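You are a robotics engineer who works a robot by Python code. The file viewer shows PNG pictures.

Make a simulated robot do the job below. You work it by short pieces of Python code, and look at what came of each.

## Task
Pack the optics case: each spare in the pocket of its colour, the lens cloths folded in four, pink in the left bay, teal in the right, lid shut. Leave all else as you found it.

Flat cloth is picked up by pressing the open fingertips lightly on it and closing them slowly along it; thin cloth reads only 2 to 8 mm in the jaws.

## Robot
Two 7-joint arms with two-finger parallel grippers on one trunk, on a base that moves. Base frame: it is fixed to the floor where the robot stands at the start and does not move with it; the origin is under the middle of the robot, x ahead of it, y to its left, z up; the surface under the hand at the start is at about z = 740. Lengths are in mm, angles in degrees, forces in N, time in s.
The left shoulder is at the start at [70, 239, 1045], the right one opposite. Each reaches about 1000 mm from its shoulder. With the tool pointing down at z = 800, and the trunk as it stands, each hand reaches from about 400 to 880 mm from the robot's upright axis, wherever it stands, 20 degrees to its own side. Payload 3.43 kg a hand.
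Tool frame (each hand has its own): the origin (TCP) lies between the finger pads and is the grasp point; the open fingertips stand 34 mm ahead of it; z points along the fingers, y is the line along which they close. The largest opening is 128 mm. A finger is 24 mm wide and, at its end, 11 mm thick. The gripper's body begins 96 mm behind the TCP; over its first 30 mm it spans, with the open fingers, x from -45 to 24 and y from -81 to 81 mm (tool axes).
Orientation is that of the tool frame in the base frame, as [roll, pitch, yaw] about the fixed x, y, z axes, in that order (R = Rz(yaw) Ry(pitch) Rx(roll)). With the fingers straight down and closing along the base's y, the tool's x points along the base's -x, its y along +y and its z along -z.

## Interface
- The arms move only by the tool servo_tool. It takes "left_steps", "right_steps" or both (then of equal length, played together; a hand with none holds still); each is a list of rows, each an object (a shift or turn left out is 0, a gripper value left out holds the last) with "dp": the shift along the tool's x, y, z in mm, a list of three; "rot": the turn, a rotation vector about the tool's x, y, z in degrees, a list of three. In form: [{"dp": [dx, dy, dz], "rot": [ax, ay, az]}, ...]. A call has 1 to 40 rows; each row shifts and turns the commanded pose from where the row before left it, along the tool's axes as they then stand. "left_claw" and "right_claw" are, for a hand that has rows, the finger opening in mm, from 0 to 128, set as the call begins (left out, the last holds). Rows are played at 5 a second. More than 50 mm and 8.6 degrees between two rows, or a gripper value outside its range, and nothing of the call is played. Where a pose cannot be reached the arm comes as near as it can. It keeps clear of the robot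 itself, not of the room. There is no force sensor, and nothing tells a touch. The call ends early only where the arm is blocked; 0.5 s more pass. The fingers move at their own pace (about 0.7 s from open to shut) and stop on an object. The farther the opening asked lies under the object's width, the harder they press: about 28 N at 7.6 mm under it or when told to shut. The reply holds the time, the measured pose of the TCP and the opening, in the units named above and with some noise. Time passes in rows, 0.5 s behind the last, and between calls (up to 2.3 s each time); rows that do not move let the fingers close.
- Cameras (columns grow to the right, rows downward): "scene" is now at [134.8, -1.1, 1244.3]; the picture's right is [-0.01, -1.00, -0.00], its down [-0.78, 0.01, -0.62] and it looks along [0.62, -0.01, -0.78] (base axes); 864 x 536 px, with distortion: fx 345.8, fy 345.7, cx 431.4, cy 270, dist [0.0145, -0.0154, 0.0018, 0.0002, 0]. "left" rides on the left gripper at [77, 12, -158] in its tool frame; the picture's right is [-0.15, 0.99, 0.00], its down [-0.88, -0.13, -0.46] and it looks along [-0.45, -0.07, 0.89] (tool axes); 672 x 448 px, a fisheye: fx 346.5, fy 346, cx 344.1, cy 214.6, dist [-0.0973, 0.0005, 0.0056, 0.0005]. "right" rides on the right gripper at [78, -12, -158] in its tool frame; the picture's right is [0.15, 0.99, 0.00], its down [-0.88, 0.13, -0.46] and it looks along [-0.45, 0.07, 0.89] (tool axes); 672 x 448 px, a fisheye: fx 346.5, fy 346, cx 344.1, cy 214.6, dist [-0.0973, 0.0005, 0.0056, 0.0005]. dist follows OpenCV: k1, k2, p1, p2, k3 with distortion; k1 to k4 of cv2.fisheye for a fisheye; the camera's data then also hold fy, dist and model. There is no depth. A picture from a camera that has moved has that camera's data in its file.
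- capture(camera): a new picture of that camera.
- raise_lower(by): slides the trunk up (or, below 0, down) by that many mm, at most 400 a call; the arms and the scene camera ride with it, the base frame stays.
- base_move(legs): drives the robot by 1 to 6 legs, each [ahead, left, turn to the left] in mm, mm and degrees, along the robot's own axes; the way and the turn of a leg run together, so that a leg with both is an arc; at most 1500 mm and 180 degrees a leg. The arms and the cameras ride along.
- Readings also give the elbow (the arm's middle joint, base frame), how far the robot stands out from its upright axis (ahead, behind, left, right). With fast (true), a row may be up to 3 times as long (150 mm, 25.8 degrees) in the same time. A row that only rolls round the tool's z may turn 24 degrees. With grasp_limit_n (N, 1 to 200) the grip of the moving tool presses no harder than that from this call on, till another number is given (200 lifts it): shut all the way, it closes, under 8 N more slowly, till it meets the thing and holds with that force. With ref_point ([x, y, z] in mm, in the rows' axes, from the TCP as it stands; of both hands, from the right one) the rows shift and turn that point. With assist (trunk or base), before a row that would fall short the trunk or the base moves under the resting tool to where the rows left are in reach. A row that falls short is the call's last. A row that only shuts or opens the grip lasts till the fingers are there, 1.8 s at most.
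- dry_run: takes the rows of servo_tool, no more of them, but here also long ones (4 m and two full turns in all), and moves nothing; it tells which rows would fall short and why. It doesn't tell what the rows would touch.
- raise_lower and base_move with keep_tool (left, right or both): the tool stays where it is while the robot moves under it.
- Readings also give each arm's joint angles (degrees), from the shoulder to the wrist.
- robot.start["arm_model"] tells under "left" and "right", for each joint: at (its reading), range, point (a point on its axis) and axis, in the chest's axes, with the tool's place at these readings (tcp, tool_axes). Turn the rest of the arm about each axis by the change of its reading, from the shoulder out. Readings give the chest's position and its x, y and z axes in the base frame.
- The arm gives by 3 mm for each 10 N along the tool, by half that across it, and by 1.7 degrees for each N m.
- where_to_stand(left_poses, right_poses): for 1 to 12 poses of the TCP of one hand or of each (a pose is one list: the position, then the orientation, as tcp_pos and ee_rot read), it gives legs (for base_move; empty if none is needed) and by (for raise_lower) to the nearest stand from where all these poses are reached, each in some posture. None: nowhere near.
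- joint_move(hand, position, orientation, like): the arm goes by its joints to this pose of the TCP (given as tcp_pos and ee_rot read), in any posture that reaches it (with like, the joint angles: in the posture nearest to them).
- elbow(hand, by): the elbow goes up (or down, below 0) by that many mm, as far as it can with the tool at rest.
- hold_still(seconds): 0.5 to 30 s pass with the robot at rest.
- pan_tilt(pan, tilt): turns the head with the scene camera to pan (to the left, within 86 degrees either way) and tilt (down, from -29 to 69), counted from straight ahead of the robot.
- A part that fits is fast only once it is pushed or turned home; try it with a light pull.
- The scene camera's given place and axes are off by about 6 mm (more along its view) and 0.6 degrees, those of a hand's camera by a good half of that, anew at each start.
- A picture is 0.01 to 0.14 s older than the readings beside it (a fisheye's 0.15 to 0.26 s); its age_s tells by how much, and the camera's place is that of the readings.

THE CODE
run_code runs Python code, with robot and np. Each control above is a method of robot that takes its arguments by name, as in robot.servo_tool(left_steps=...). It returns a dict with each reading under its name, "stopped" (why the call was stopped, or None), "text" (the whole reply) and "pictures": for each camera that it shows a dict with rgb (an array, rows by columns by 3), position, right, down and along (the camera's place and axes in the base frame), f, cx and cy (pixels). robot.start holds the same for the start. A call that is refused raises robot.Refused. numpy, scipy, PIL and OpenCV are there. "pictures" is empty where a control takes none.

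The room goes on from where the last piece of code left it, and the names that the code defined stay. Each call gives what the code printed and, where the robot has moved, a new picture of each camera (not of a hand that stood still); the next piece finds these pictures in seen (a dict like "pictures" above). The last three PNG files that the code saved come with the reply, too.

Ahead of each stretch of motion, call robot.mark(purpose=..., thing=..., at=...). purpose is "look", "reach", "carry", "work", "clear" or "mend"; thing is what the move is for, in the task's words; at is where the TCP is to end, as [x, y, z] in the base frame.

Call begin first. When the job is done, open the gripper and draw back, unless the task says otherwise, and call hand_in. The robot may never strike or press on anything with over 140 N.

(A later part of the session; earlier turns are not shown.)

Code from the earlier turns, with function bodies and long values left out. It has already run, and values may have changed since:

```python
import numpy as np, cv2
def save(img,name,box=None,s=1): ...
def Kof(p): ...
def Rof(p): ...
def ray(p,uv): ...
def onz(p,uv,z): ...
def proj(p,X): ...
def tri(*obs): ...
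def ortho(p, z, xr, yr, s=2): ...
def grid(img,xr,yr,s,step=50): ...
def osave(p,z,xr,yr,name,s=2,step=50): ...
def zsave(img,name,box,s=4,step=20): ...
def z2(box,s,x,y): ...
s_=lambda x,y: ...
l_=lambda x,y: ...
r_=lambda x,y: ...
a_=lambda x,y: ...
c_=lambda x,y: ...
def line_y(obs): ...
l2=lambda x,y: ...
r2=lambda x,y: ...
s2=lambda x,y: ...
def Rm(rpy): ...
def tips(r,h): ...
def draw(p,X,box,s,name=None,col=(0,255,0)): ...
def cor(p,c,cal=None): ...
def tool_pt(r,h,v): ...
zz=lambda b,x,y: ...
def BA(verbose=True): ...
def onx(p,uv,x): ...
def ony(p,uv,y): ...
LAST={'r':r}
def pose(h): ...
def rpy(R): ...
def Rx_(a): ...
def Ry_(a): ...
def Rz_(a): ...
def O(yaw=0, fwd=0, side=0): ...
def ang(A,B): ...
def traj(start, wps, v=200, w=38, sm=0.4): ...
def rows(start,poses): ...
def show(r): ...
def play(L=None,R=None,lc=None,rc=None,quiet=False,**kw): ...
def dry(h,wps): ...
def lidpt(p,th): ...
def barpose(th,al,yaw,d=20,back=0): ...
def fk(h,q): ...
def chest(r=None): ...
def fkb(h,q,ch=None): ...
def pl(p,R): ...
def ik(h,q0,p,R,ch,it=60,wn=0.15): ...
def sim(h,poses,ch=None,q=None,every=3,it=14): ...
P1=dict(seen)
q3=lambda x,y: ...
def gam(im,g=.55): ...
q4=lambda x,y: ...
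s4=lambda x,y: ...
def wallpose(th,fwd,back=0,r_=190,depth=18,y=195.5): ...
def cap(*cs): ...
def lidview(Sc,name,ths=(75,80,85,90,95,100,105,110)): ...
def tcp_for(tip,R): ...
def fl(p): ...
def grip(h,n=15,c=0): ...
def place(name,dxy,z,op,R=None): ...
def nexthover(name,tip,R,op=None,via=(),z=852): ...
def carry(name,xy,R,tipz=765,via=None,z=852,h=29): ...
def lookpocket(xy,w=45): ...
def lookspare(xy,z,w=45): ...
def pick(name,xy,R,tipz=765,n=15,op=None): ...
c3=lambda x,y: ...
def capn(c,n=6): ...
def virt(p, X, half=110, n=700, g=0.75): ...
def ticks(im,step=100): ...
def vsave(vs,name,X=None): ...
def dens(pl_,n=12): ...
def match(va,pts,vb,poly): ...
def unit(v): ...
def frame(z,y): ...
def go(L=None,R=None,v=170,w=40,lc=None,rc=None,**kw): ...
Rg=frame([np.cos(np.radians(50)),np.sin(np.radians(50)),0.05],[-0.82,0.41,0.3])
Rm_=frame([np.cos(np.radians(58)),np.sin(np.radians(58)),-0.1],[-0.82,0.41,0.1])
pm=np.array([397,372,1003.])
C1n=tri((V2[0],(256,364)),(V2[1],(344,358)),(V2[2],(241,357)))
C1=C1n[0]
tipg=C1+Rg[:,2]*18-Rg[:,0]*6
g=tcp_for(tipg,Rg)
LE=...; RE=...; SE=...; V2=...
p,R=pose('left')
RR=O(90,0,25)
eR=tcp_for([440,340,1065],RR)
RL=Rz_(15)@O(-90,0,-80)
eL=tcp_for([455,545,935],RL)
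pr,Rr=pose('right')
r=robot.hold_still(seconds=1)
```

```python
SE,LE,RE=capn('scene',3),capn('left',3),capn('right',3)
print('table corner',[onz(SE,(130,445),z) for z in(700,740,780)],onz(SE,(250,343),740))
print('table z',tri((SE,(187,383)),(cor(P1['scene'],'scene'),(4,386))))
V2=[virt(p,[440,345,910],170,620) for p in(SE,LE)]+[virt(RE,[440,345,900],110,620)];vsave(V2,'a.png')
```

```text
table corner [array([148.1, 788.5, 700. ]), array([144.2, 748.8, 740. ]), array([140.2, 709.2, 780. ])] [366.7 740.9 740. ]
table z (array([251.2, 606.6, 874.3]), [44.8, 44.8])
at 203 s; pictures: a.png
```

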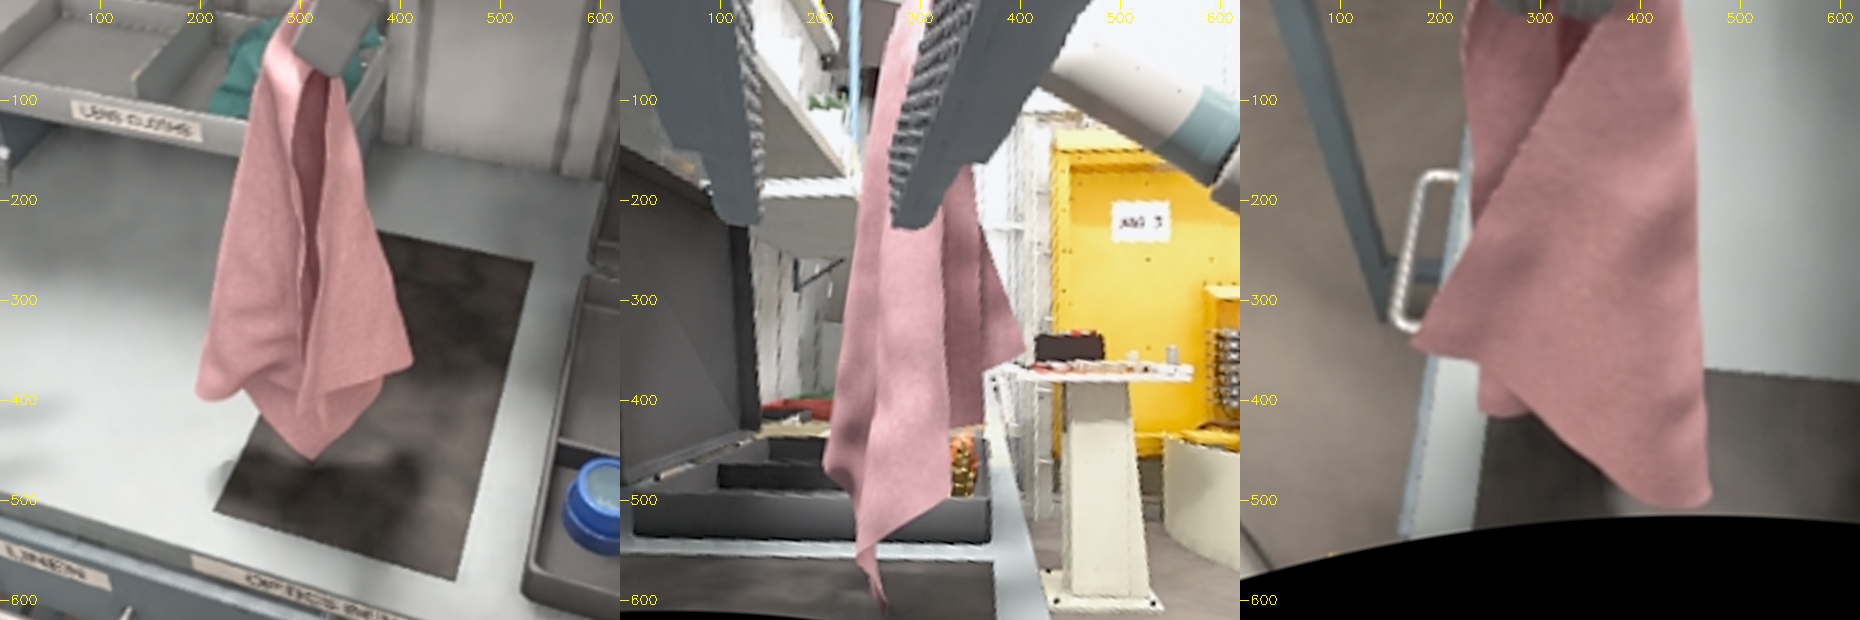

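```python
print('out',tri((V2[1],(407,352)),(V2[2],(172,343))),proj(V2[0],tri((V2[1],(407,352)),(V2[2],(172,343)))[0]))
print('bottom',tri((V2[0],(312,460)),(V2[1],(266,612))))
V3=[virt(p,[420,340,860],75,620,1.0) for p in(SE,LE,RE)];vsave(V3,'a.png')
print([p['position'] for p in V3])
```

```text
out (array([388.5, 334.5, 886.5]), [2.0, 2.0]) [298.1 411.1]
bottom (array([461.7, 350.1, 747.7]), [1.8, 1.8])
[array([  92.2,  229.6, 1263.7]), array([414.2, 732.8, 892. ]), array([ 454.1,  185.7, 1205.8])]
at 203 s; pictures: a.png
```

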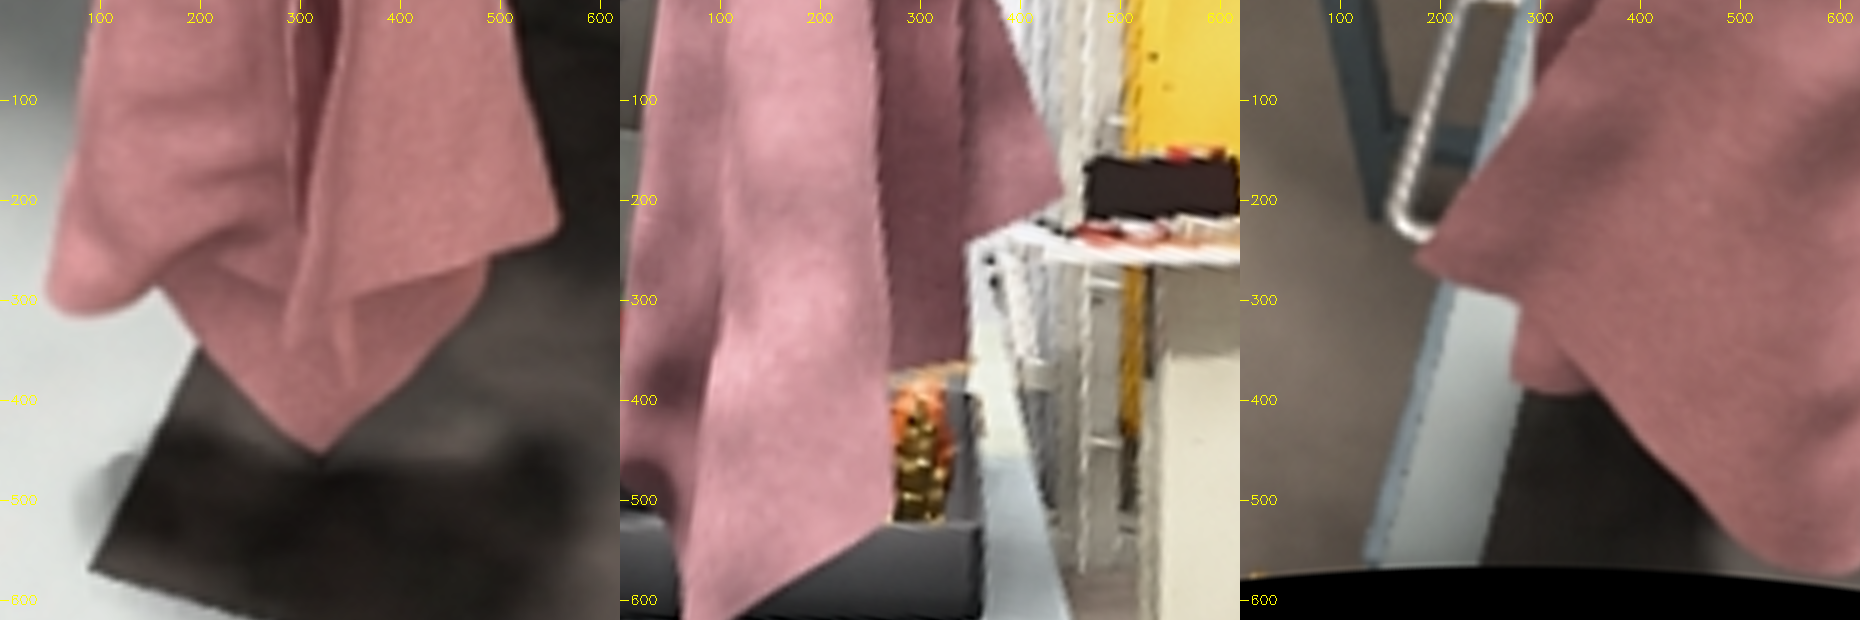

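```python
tipR=pose('right')[0]+pose('right')[1][:,2]*34;print(tipR)
for a in[(287,347),(350,385),(70,312),(558,228),(487,270)]:
    for b in[(443,195),(345,358),(268,522),(275,368)]:
        t=tri((V3[0],a),(V3[1],b))
        if t[1][0]<5: print(a,b,t,'dist',np.linalg.norm(t[0]-tipR).round(0),'right view',proj(V3[2],t[0]))
print('out3',tri((V3[0],(287,347)),(V3[1],(443,195)),(V3[2],(175,260))))
print('up edge');E1=match(V3[1],[(420,140),(395,70),(370,10)],V3[2],[(175,260),(230,185),(290,100),(360,0),(420,-80)])
print('low edge');E2=match(V3[1],[(400,215),(360,238)],V3[2],[(175,260),(220,280),(280,300),(330,345),(400,420)])
V4=[virt(p,[440,340,1030],60,620,1.0) for p in(SE,LE)];vsave(V4,'a.png')
```

```text
[ 440.3  340.2 1064.2]
(287, 347) (443, 195) (array([387. , 334. , 887.2]), [0.8, 0.8]) dist 185.0 right view [162.  255.1]
(287, 347) (345, 358) (array([412.9, 344.1, 849.9]), [1.7, 1.7]) dist 216.0 right view [285.7 306.7]
(287, 347) (275, 368) (array([425. , 346.4, 844.1]), [4.2, 4.2]) dist 221.0 right view [334.8 317.5]
(350, 385) (443, 195) (array([384.5, 317.8, 885.9]), [2.6, 2.6]) dist 188.0 right view [133.3 318.9]
(350, 385) (345, 358) (array([411.3, 326.8, 846.8]), [0.1, 0.1]) dist 220.0 right view [264.  372.9]
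(350, 385) (268, 522) (array([434. , 335.2, 809.6]), [4.4, 4.4]) dist 255.0 right view [357.  413.9]
(70, 312) (443, 195) (array([387.3, 385.2, 885.5]), [4.7, 4.7]) dist 192.0 right view [217.8  72.6]
(70, 312) (345, 358) (array([409.7, 398.1, 853.1]), [2.8, 2.8]) dist 221.0 right view [319.4 115.9]
(70, 312) (268, 522) (array([428. , 409.7, 823.3]), [0.7, 0.7]) dist 251.0 right view [391.3 149.4]
out3 (array([388.3, 334.2, 886.5]), [1.3, 1.4, 1.8])
up edge
(420, 140) [175. 260.] (array([393. , 326.9, 901.2]), [0.0, 0.0])
(395, 70) [198. 229.] (array([399.2, 326.9, 918.4]), [0.0, 0.0])
(370, 10) [225. 191.] (array([405.4, 329.1, 932.8]), [0.1, 0.1])
low edge
(400, 215) [209. 275.] (array([397.9, 333.4, 882.8]), [0.1, 0.1])
(360, 238) [255. 292.] (array([408.1, 334.2, 877.2]), [0.2, 0.2])
at 203 s; pictures: a.png
```

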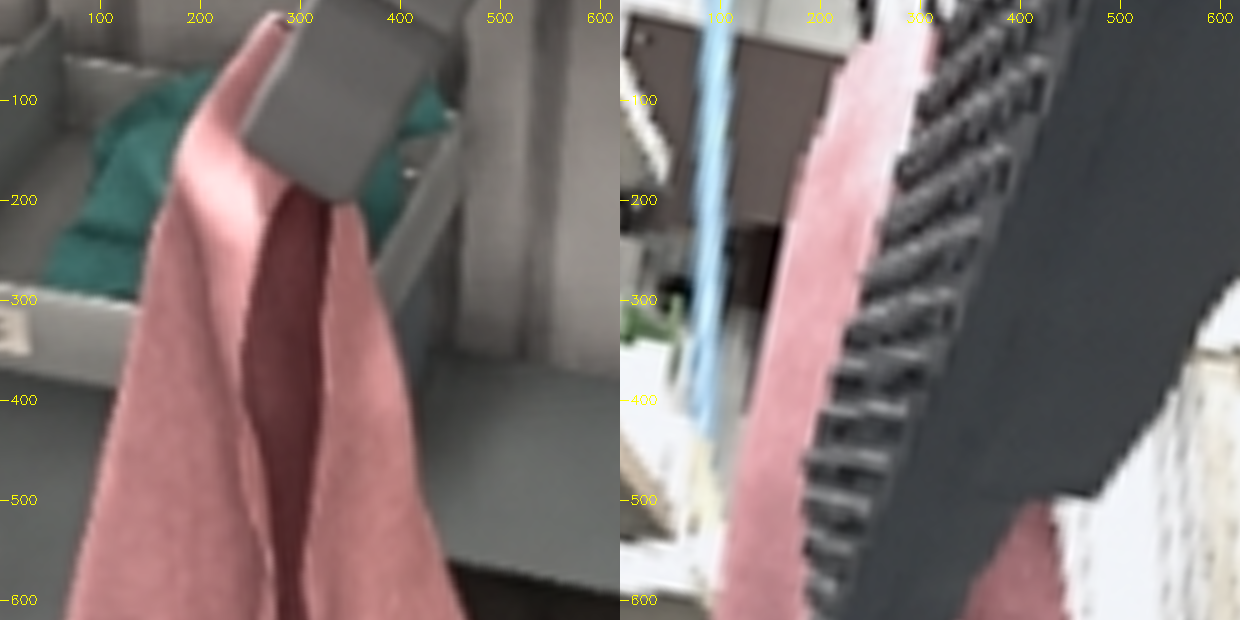

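```python
RR=O(170,36);eR=tcp_for([465,330,1095],RR)
RL=Rz_(12)@O(-90,0,-58);eL=tcp_for([430,520,935],RL)
robot.mark(purpose="work",thing="pink lens cloth",at=fl(eR))
r=go(L=[(eL,RL)],R=[(eR,RR)],v=100,w=35)
if r: r=robot.hold_still(seconds=1.5);LAST['r']=r
```

```text
left [424.5, 549.1, 952.9] [-179.6, 58.1, 102.0] open 33.8 q [17.4, 68.3, 8.3, 112.8, 124.7, -83.4, -45.6] elb [97.4, 819.6, 907.1]
right [445.2, 329.6, 1122.0] [-172.8, -35.2, -12.3] open 1.7 q [135.1, -2.2, -91.1, 99.6, 98.7, -86.8, -68.5] elb [324.1, -10.6, 1349.0]
t 206.7 base [-45.5, 176.7, -0.1] chest [-43.8, 183.2, 1045.6] stopped None
at 208 s; pictures: scene, right, left
```

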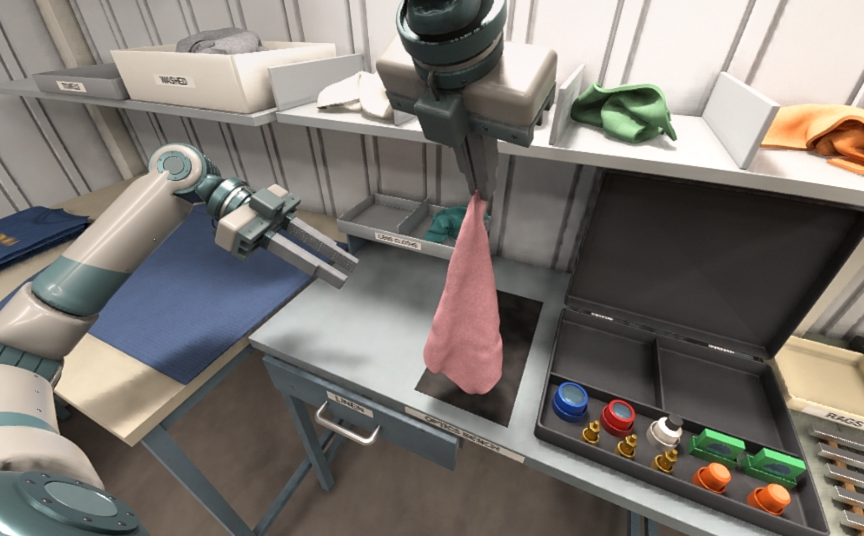

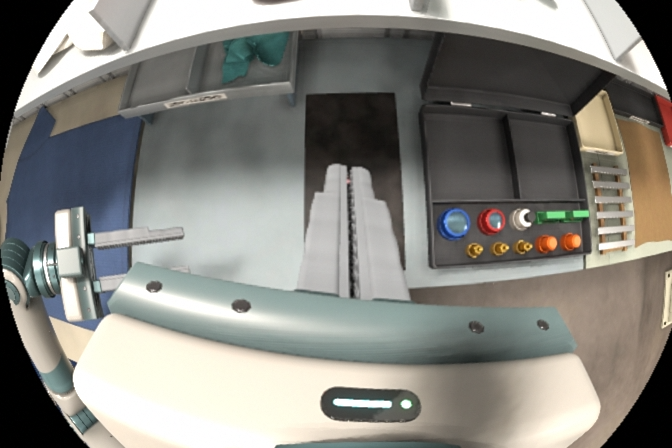

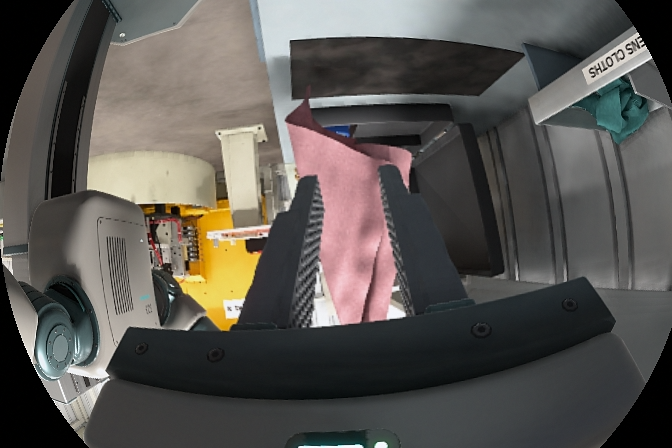

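```python
SE,LE,RE=capn('scene',3),capn('left',3),capn('right',3)
V2=[virt(p,[460,340,930],170,800,1.0) for p in(SE,LE)];vsave(V2,'a.png')
print([p['position'] for p in V2])
```

```text
[array([  91.8,  230.2, 1263.4]), array([400.2, 713.9, 966.2])]
at 211 s; pictures: a.png
```

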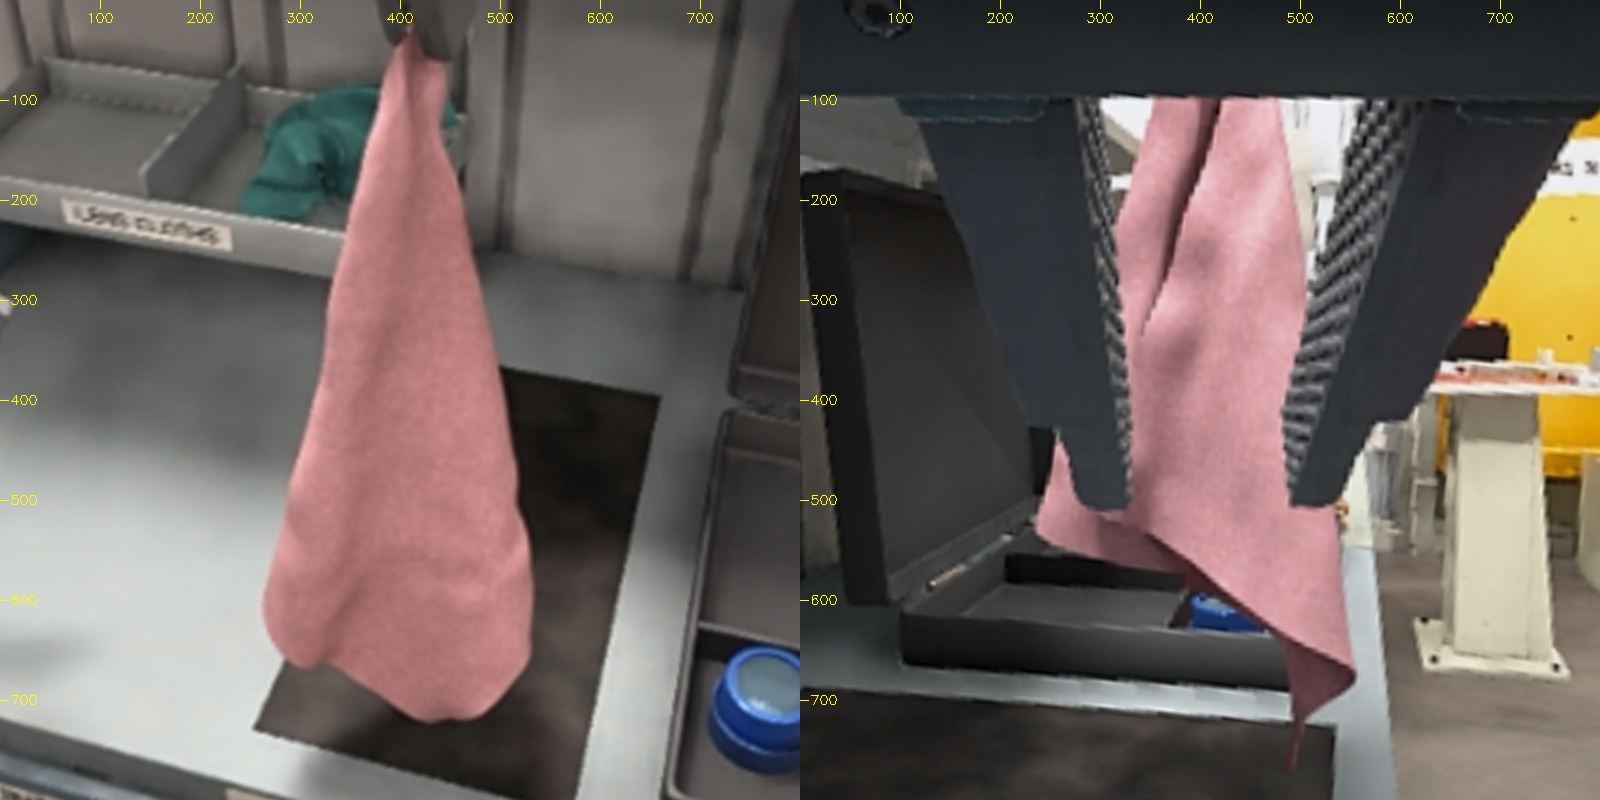

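```python
RR=Rz_(75)@O(170,32);eR=tcp_for([440,350,1095],RR)
RL=Rz_(0)@O(-90,0,-50);eL=tcp_for([430,500,950],RL)
robot.mark(purpose="work",thing="pink lens cloth",at=fl(eR))
r=go(L=[(eL,RL)],R=[(eR,RR)],v=100,w=35)
if r:
    r=robot.hold_still(seconds=1.5);LAST['r']=r
    SE,LE=capn('scene',3),capn('left',3)
    V2=[virt(p,[435,385,910],110,800,1.0) for p in(SE,LE)];vsave(V2,'a.png')
```

```text
left [427.1, 525.7, 972.8] [-179.7, 49.8, 90.4] open 33.8 q [41.4, 65.0, -10.2, 110.3, 123.6, -95.6, -44.1] elb [171.1, 807.5, 926.8]
right [435.6, 332.1, 1123.9] [-174.0, -31.6, 63.6] open 1.7 q [115.2, 11.8, -75.1, 101.3, 107.1, -73.1, -148.8] elb [401.9, -115.7, 1236.4]
t 214.2 base [-45.5, 176.7, -0.1] chest [-42.9, 182.5, 1046.3] stopped None
at 216 s; pictures: scene, right, left, a.png
```

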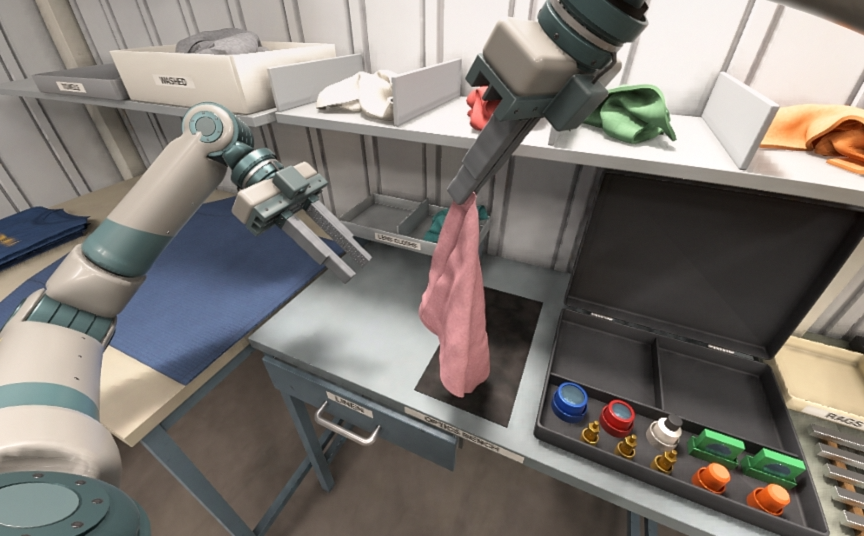

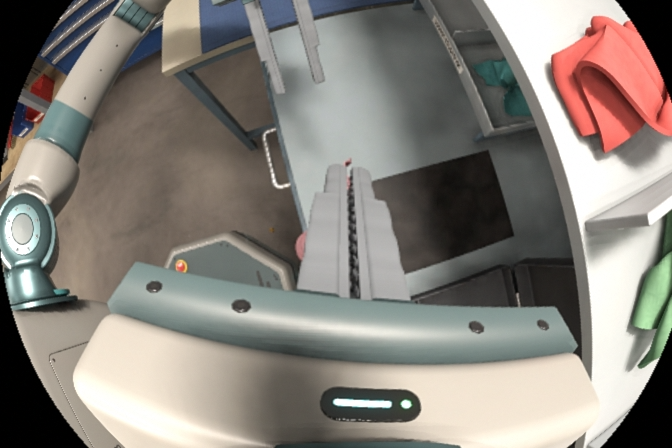

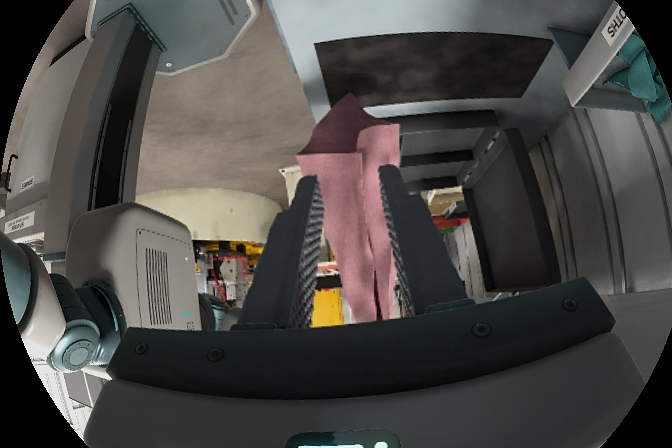

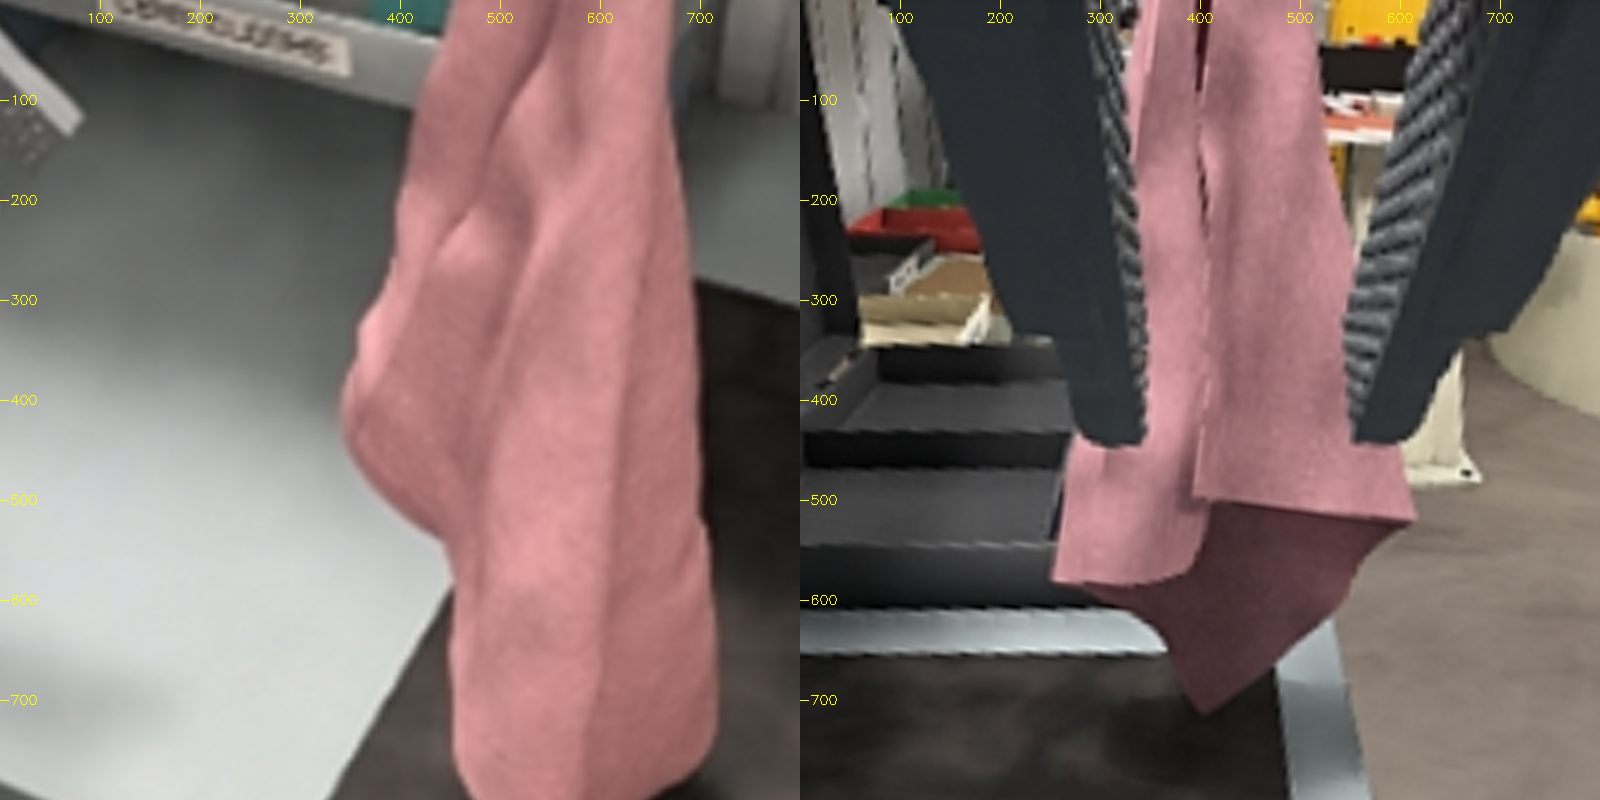

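```python
polyS_up=[(560,0),(520,80),(490,135),(470,205),(432,268),(390,340),(355,420),(345,440)]
polyS_low=[(352,425),(370,465),(410,510),(445,540),(455,600),(452,700),(465,780)]
print('corner');match(V2[1],[(395,495)],V2[0],polyS_up+polyS_low[1:])
print('up');E1=match(V2[1],[(400,430),(408,350),(410,260),(403,180)],V2[0],polyS_up)
print('low');E2=match(V2[1],[(440,500),(490,505),(550,512),(615,520)],V2[0],polyS_low)
print('far flap');match(V2[1],[(253,578),(330,583),(395,570)],V2[0],[(400,200),(385,290),(360,330),(340,410),(360,460),(445,540)])
print(V2[0]['position'],V2[1]['position'])
V3=[virt(p,[440,385,890],55,800,1.0) for p in(SE,LE)];vsave(V3,'a.png')
```

```text
corner
(395, 495) [348. 433.] (array([436.5, 401.9, 889. ]), [0.1, 0.1])
up
(400, 430) [364. 400.] (array([435.1, 396.2, 905.4]), [0.1, 0.1])
(408, 350) [381. 360.] (array([432.7, 389.4, 925.4]), [0.3, 0.3])
(410, 260) [411. 304.] (array([432.3, 380.7, 948.2]), [0.0, 0.0])
(403, 180) [445. 247.] (array([434.2, 372.3, 968.3]), [0.1, 0.1])
low
(440, 500) [446. 545.] (array([422.9, 365.5, 871.7]), [0.2, 0.2])
(490, 505) [455. 608.] (array([407. , 355.9, 865.8]), [0.3, 0.3])
(550, 512) [452. 683.] (array([387.1, 347.9, 859.8]), [0.4, 0.4])
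(615, 520) [465. 780.] (array([364.2, 334.9, 851.5]), [1.2, 1.2])
far flap
(253, 578) [348. 377.] (array([473. , 419.7, 873.7]), [0.1, 0.1])
(330, 583) [353. 443.] (array([453.9, 409. , 866.5]), [0.0, 0.0])
(395, 570) [445. 540.] (array([437.9, 373. , 853.3]), [1.9, 1.9])
[  92.6  229.5 1264.1] [ 437.   686.9 1012. ]
at 216 s; pictures: a.png
```

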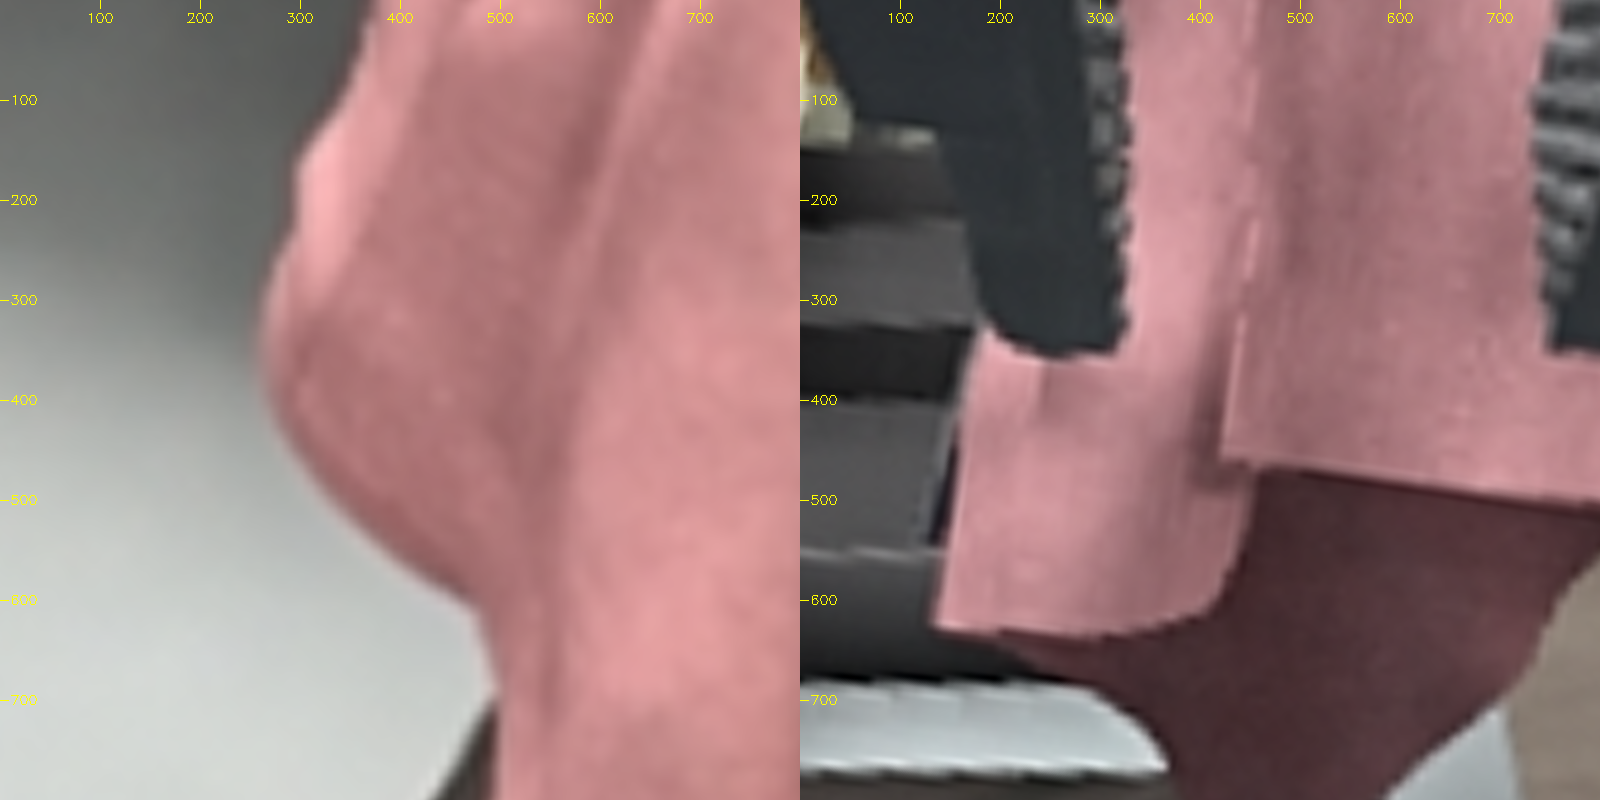

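```python
robot.mark(purpose="work",thing="pink lens cloth",at=[436,332,1224])
r=robot.raise_lower(by=110);LAST['r']=r;show(r)
RR=Rz_(80)@O(170,-14);eR=tcp_for([385,330,1110],RR)
RL=Rz_(-25)@O(-90,0,-52);eL=tcp_for([470,480,985],RL)
robot.mark(purpose="work",thing="pink lens cloth",at=fl(eR))
r=go(L=[(eL,RL)],R=[(eR,RR)],v=90,w=30)
if r:
    r=robot.hold_still(seconds=1.5);LAST['r']=r
    SE,LE,RE=capn('scene',3),capn('left',3),capn('right',3)
    V2=[virt(p,[395,345,910],130,620,1.0) for p in(SE,LE,RE)];vsave(V2,'a.png')
```

```text
left [428.7, 526.3, 1081.7] [-179.8, 49.7, 90.0] open 33.8 q [42.0, 65.1, -11.0, 109.9, 123.9, -95.7, -44.7] elb [175.3, 805.4, 1037.9]
right [436.1, 334.6, 1231.7] [-174.0, -31.5, 63.5] open 1.7 q [115.2, 11.8, -75.3, 101.3, 107.1, -73.0, -148.8] elb [403.8, -117.8, 1346.5]
t 217.7 base [-45.5, 176.7, -0.1] chest [-42.5, 183.2, 1155.8] stopped None
left [479.7, 502.7, 1006.8] [179.7, 52.0, 65.1] open 33.8 q [56.2, 55.8, -37.2, 90.9, 125.2, -105.3, -73.0] elb [255.3, 766.5, 1032.3]
right [384.8, 336.8, 1145.3] [177.2, 14.0, 69.8] open 1.7 q [118.9, -10.9, -87.5, 82.2, 121.6, -104.5, -155.8] elb [383.2, 54.6, 1358.9]
t 220.3 base [-45.7, 176.6, -0.1] chest [-44.7, 183.0, 1153.3] stopped None
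at 223 s; pictures: scene, right, left, a.png
```

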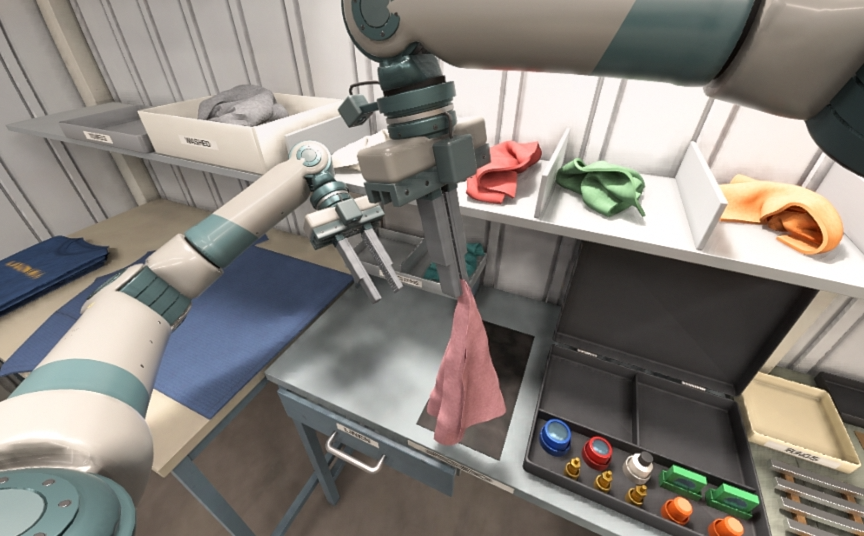

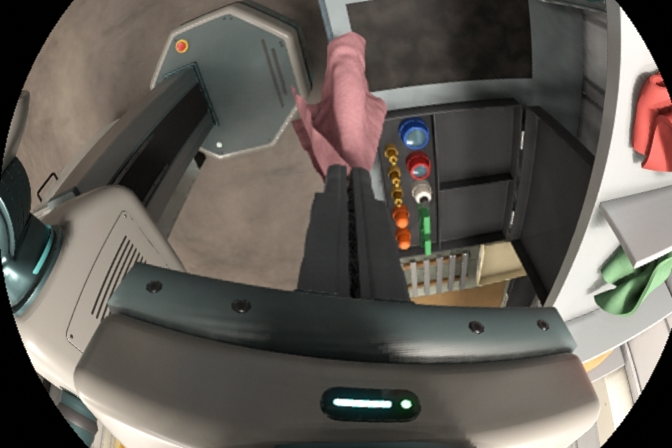

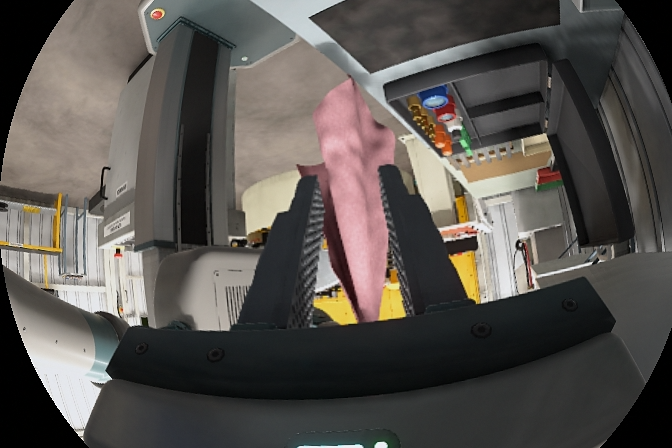

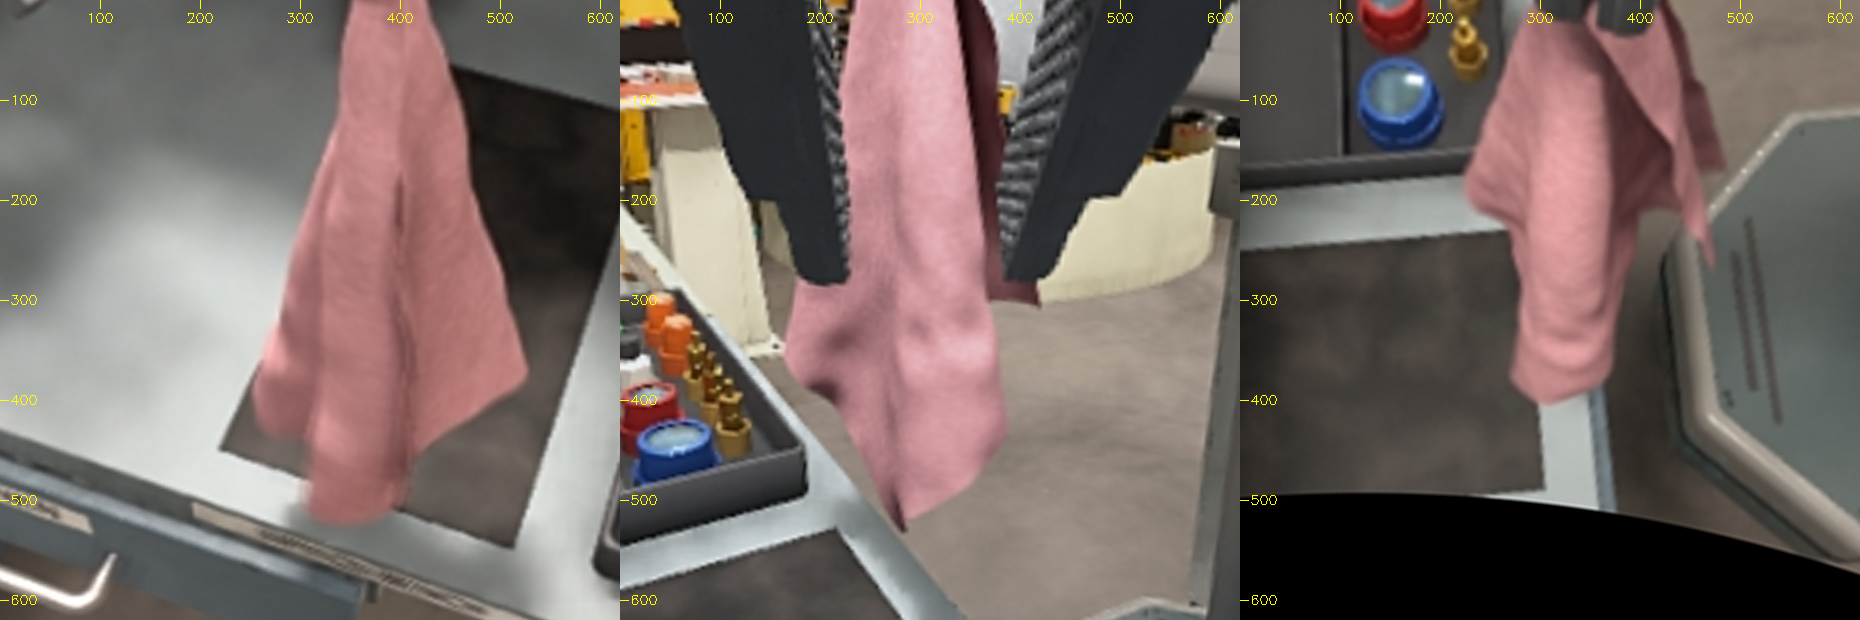

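```python
tipR=pose('right')[0]+pose('right')[1][:,2]*34;print(tipR,pose('right')[1])
K=tri((V2[1],(420,308)),(V2[2],(473,267)));print(K,proj(V2[0],K[0]),np.linalg.norm(K[0]-tipR))
V3=[virt(p,K[0]+[10,-15,10],70,620,.9) for p in(SE,LE,RE)];vsave(V3,'a.png',[K[0]])
V4=[virt(p,tipR+[0,0,-40],75,620,.9) for p in(SE,LE,RE)];vsave(V4,'b.png')
print([p['position'] for p in V3])
```

```text
[ 383.6  328.8 1112.5] [[ 0.3  0.9 -0. ]
 [ 0.9 -0.3 -0.2]
 [-0.2  0.  -1. ]]
(array([322. , 325. , 891.5]), [2.0, 2.0]) [292.2 491.4] 229.50186393472055
[array([  90.6,  229.9, 1373.5]), array([ 555.9,  648. , 1037.7]), array([ 404.5,  452.5, 1281.4])]
at 223 s; pictures: a.png, b.png
```

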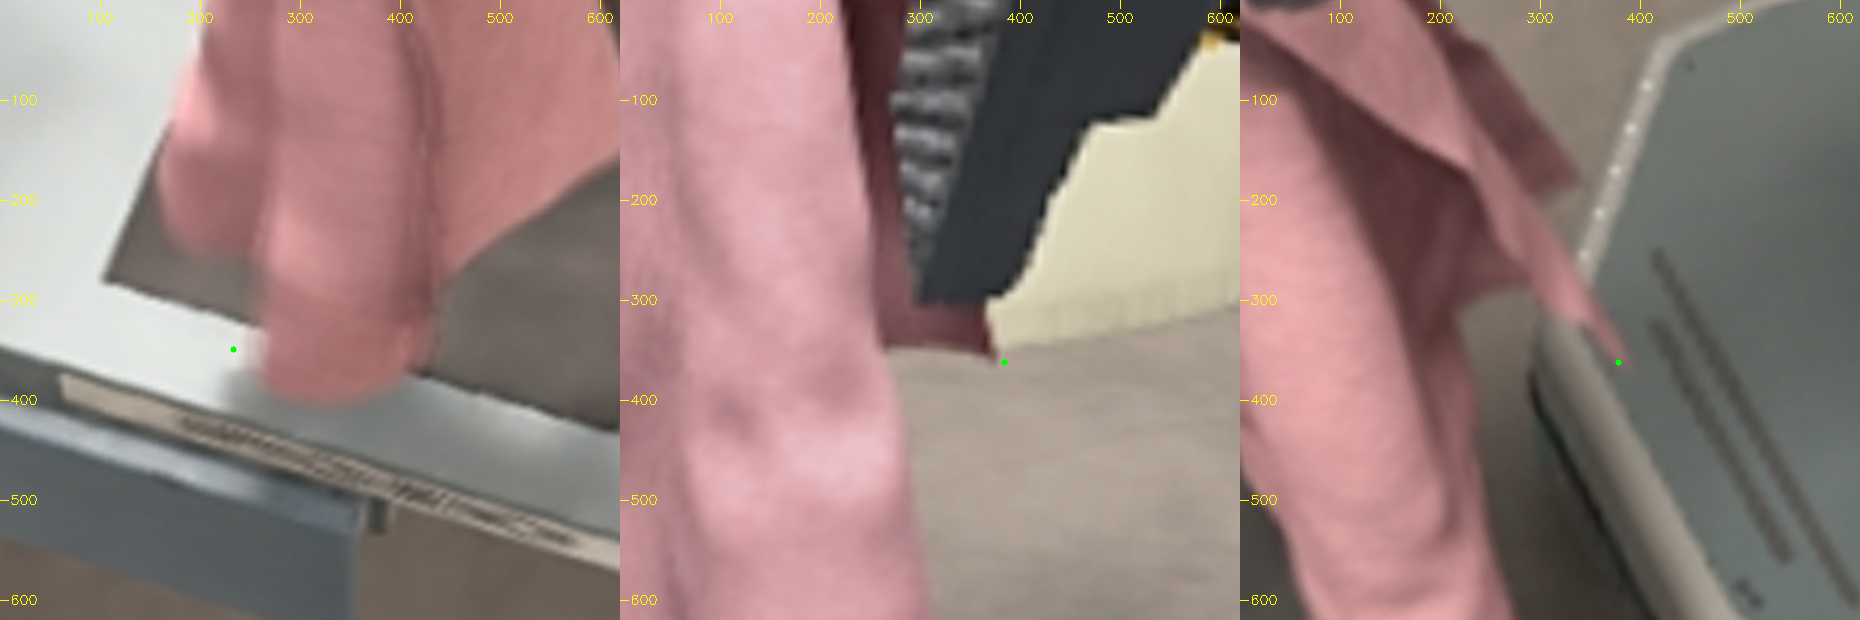

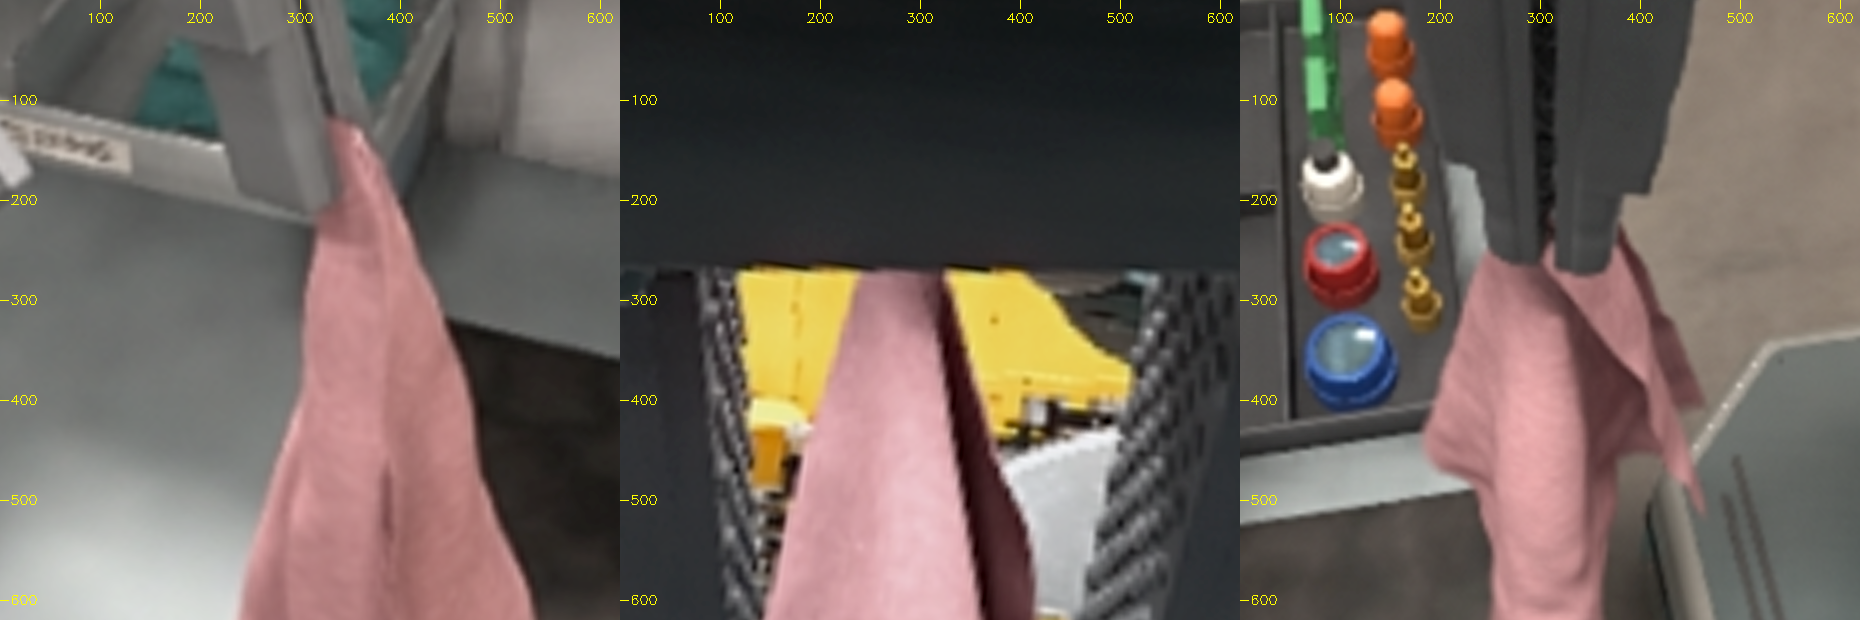

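```python
print(tri((V3[0],(255,372)),(V3[1],(378,358)),(V3[2],(381,364))))
match(V3[2],[(345,322),(300,300)],V3[0],[(255,372),(280,393),(320,405),(380,398),(420,368),(440,290)])
match(V3[1],[(330,350),(270,347)],V3[0],[(255,372),(280,393),(320,405),(380,398),(420,368),(440,290),(600,170)])
print('up');match(V3[2],[(320,250),(265,175)],V3[0],[(255,372),(262,280),(268,150),(275,0)])
K=np.array([324,323,891.])
Rg=Rz_(3)@O(-90,0,-72);tipg=K+Rg[:,2]*18-Rg[:,0]*6;pre=tcp_for(tipg,Rg)-Rg[:,2]*95
robot.mark(purpose="reach",thing="second corner of the pink lens cloth",at=fl(pre))
r=go(L=[((375,480,960),Rz_(-5)@O(-90,0,-62)),(pre,Rg)],v=140,lc=30)
if r:
    SE,LE,RE=capn('scene',3),capn('left',3),capn('right',3)
    V3=[virt(p,K+[5,-10,10],60,620,.9) for p in(SE,LE,RE)];vsave(V3,'a.png',[K])
```

```text
(array([320.3, 321.3, 888.9]), [2.4, 2.1, 3.3])
(345, 322) [307. 401.] (array([321.3, 307.4, 877.1]), [0.1, 0.1])
(300, 300) [360. 400.] (array([327.5, 296. , 873.1]), [0.1, 0.1])
(330, 350) [340. 403.] (array([319.1, 298.7, 886. ]), [0.2, 0.2])
(270, 347) [400. 383.] (array([328.6, 287.2, 885.2]), [0.2, 0.2])
up
(320, 250) [268. 161.] (array([334.8, 320. , 955.9]), [0.1, 0.1])
(265, 175) [275.   0.] (array([345.5, 320.8, 998.4]), [0.8, 0.8])
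left [318.9, 427.5, 930.0] [179.5, 71.9, 92.6] open 29.5 q [0.0, 86.9, -25.8, 129.9, 152.3, -41.0, -96.0] elb [56.9, 848.5, 1113.8]
right [386.5, 336.1, 1145.6] [177.2, 14.0, 69.6] open 1.7 q [118.9, -10.9, -87.5, 82.1, 121.6, -104.5, -155.8] elb [385.2, 49.9, 1358.0]
t 225.0 base [-45.5, 176.7, -0.1] chest [-43.6, 184.7, 1153.8] stopped None
at 225 s; pictures: scene, left, a.png
```

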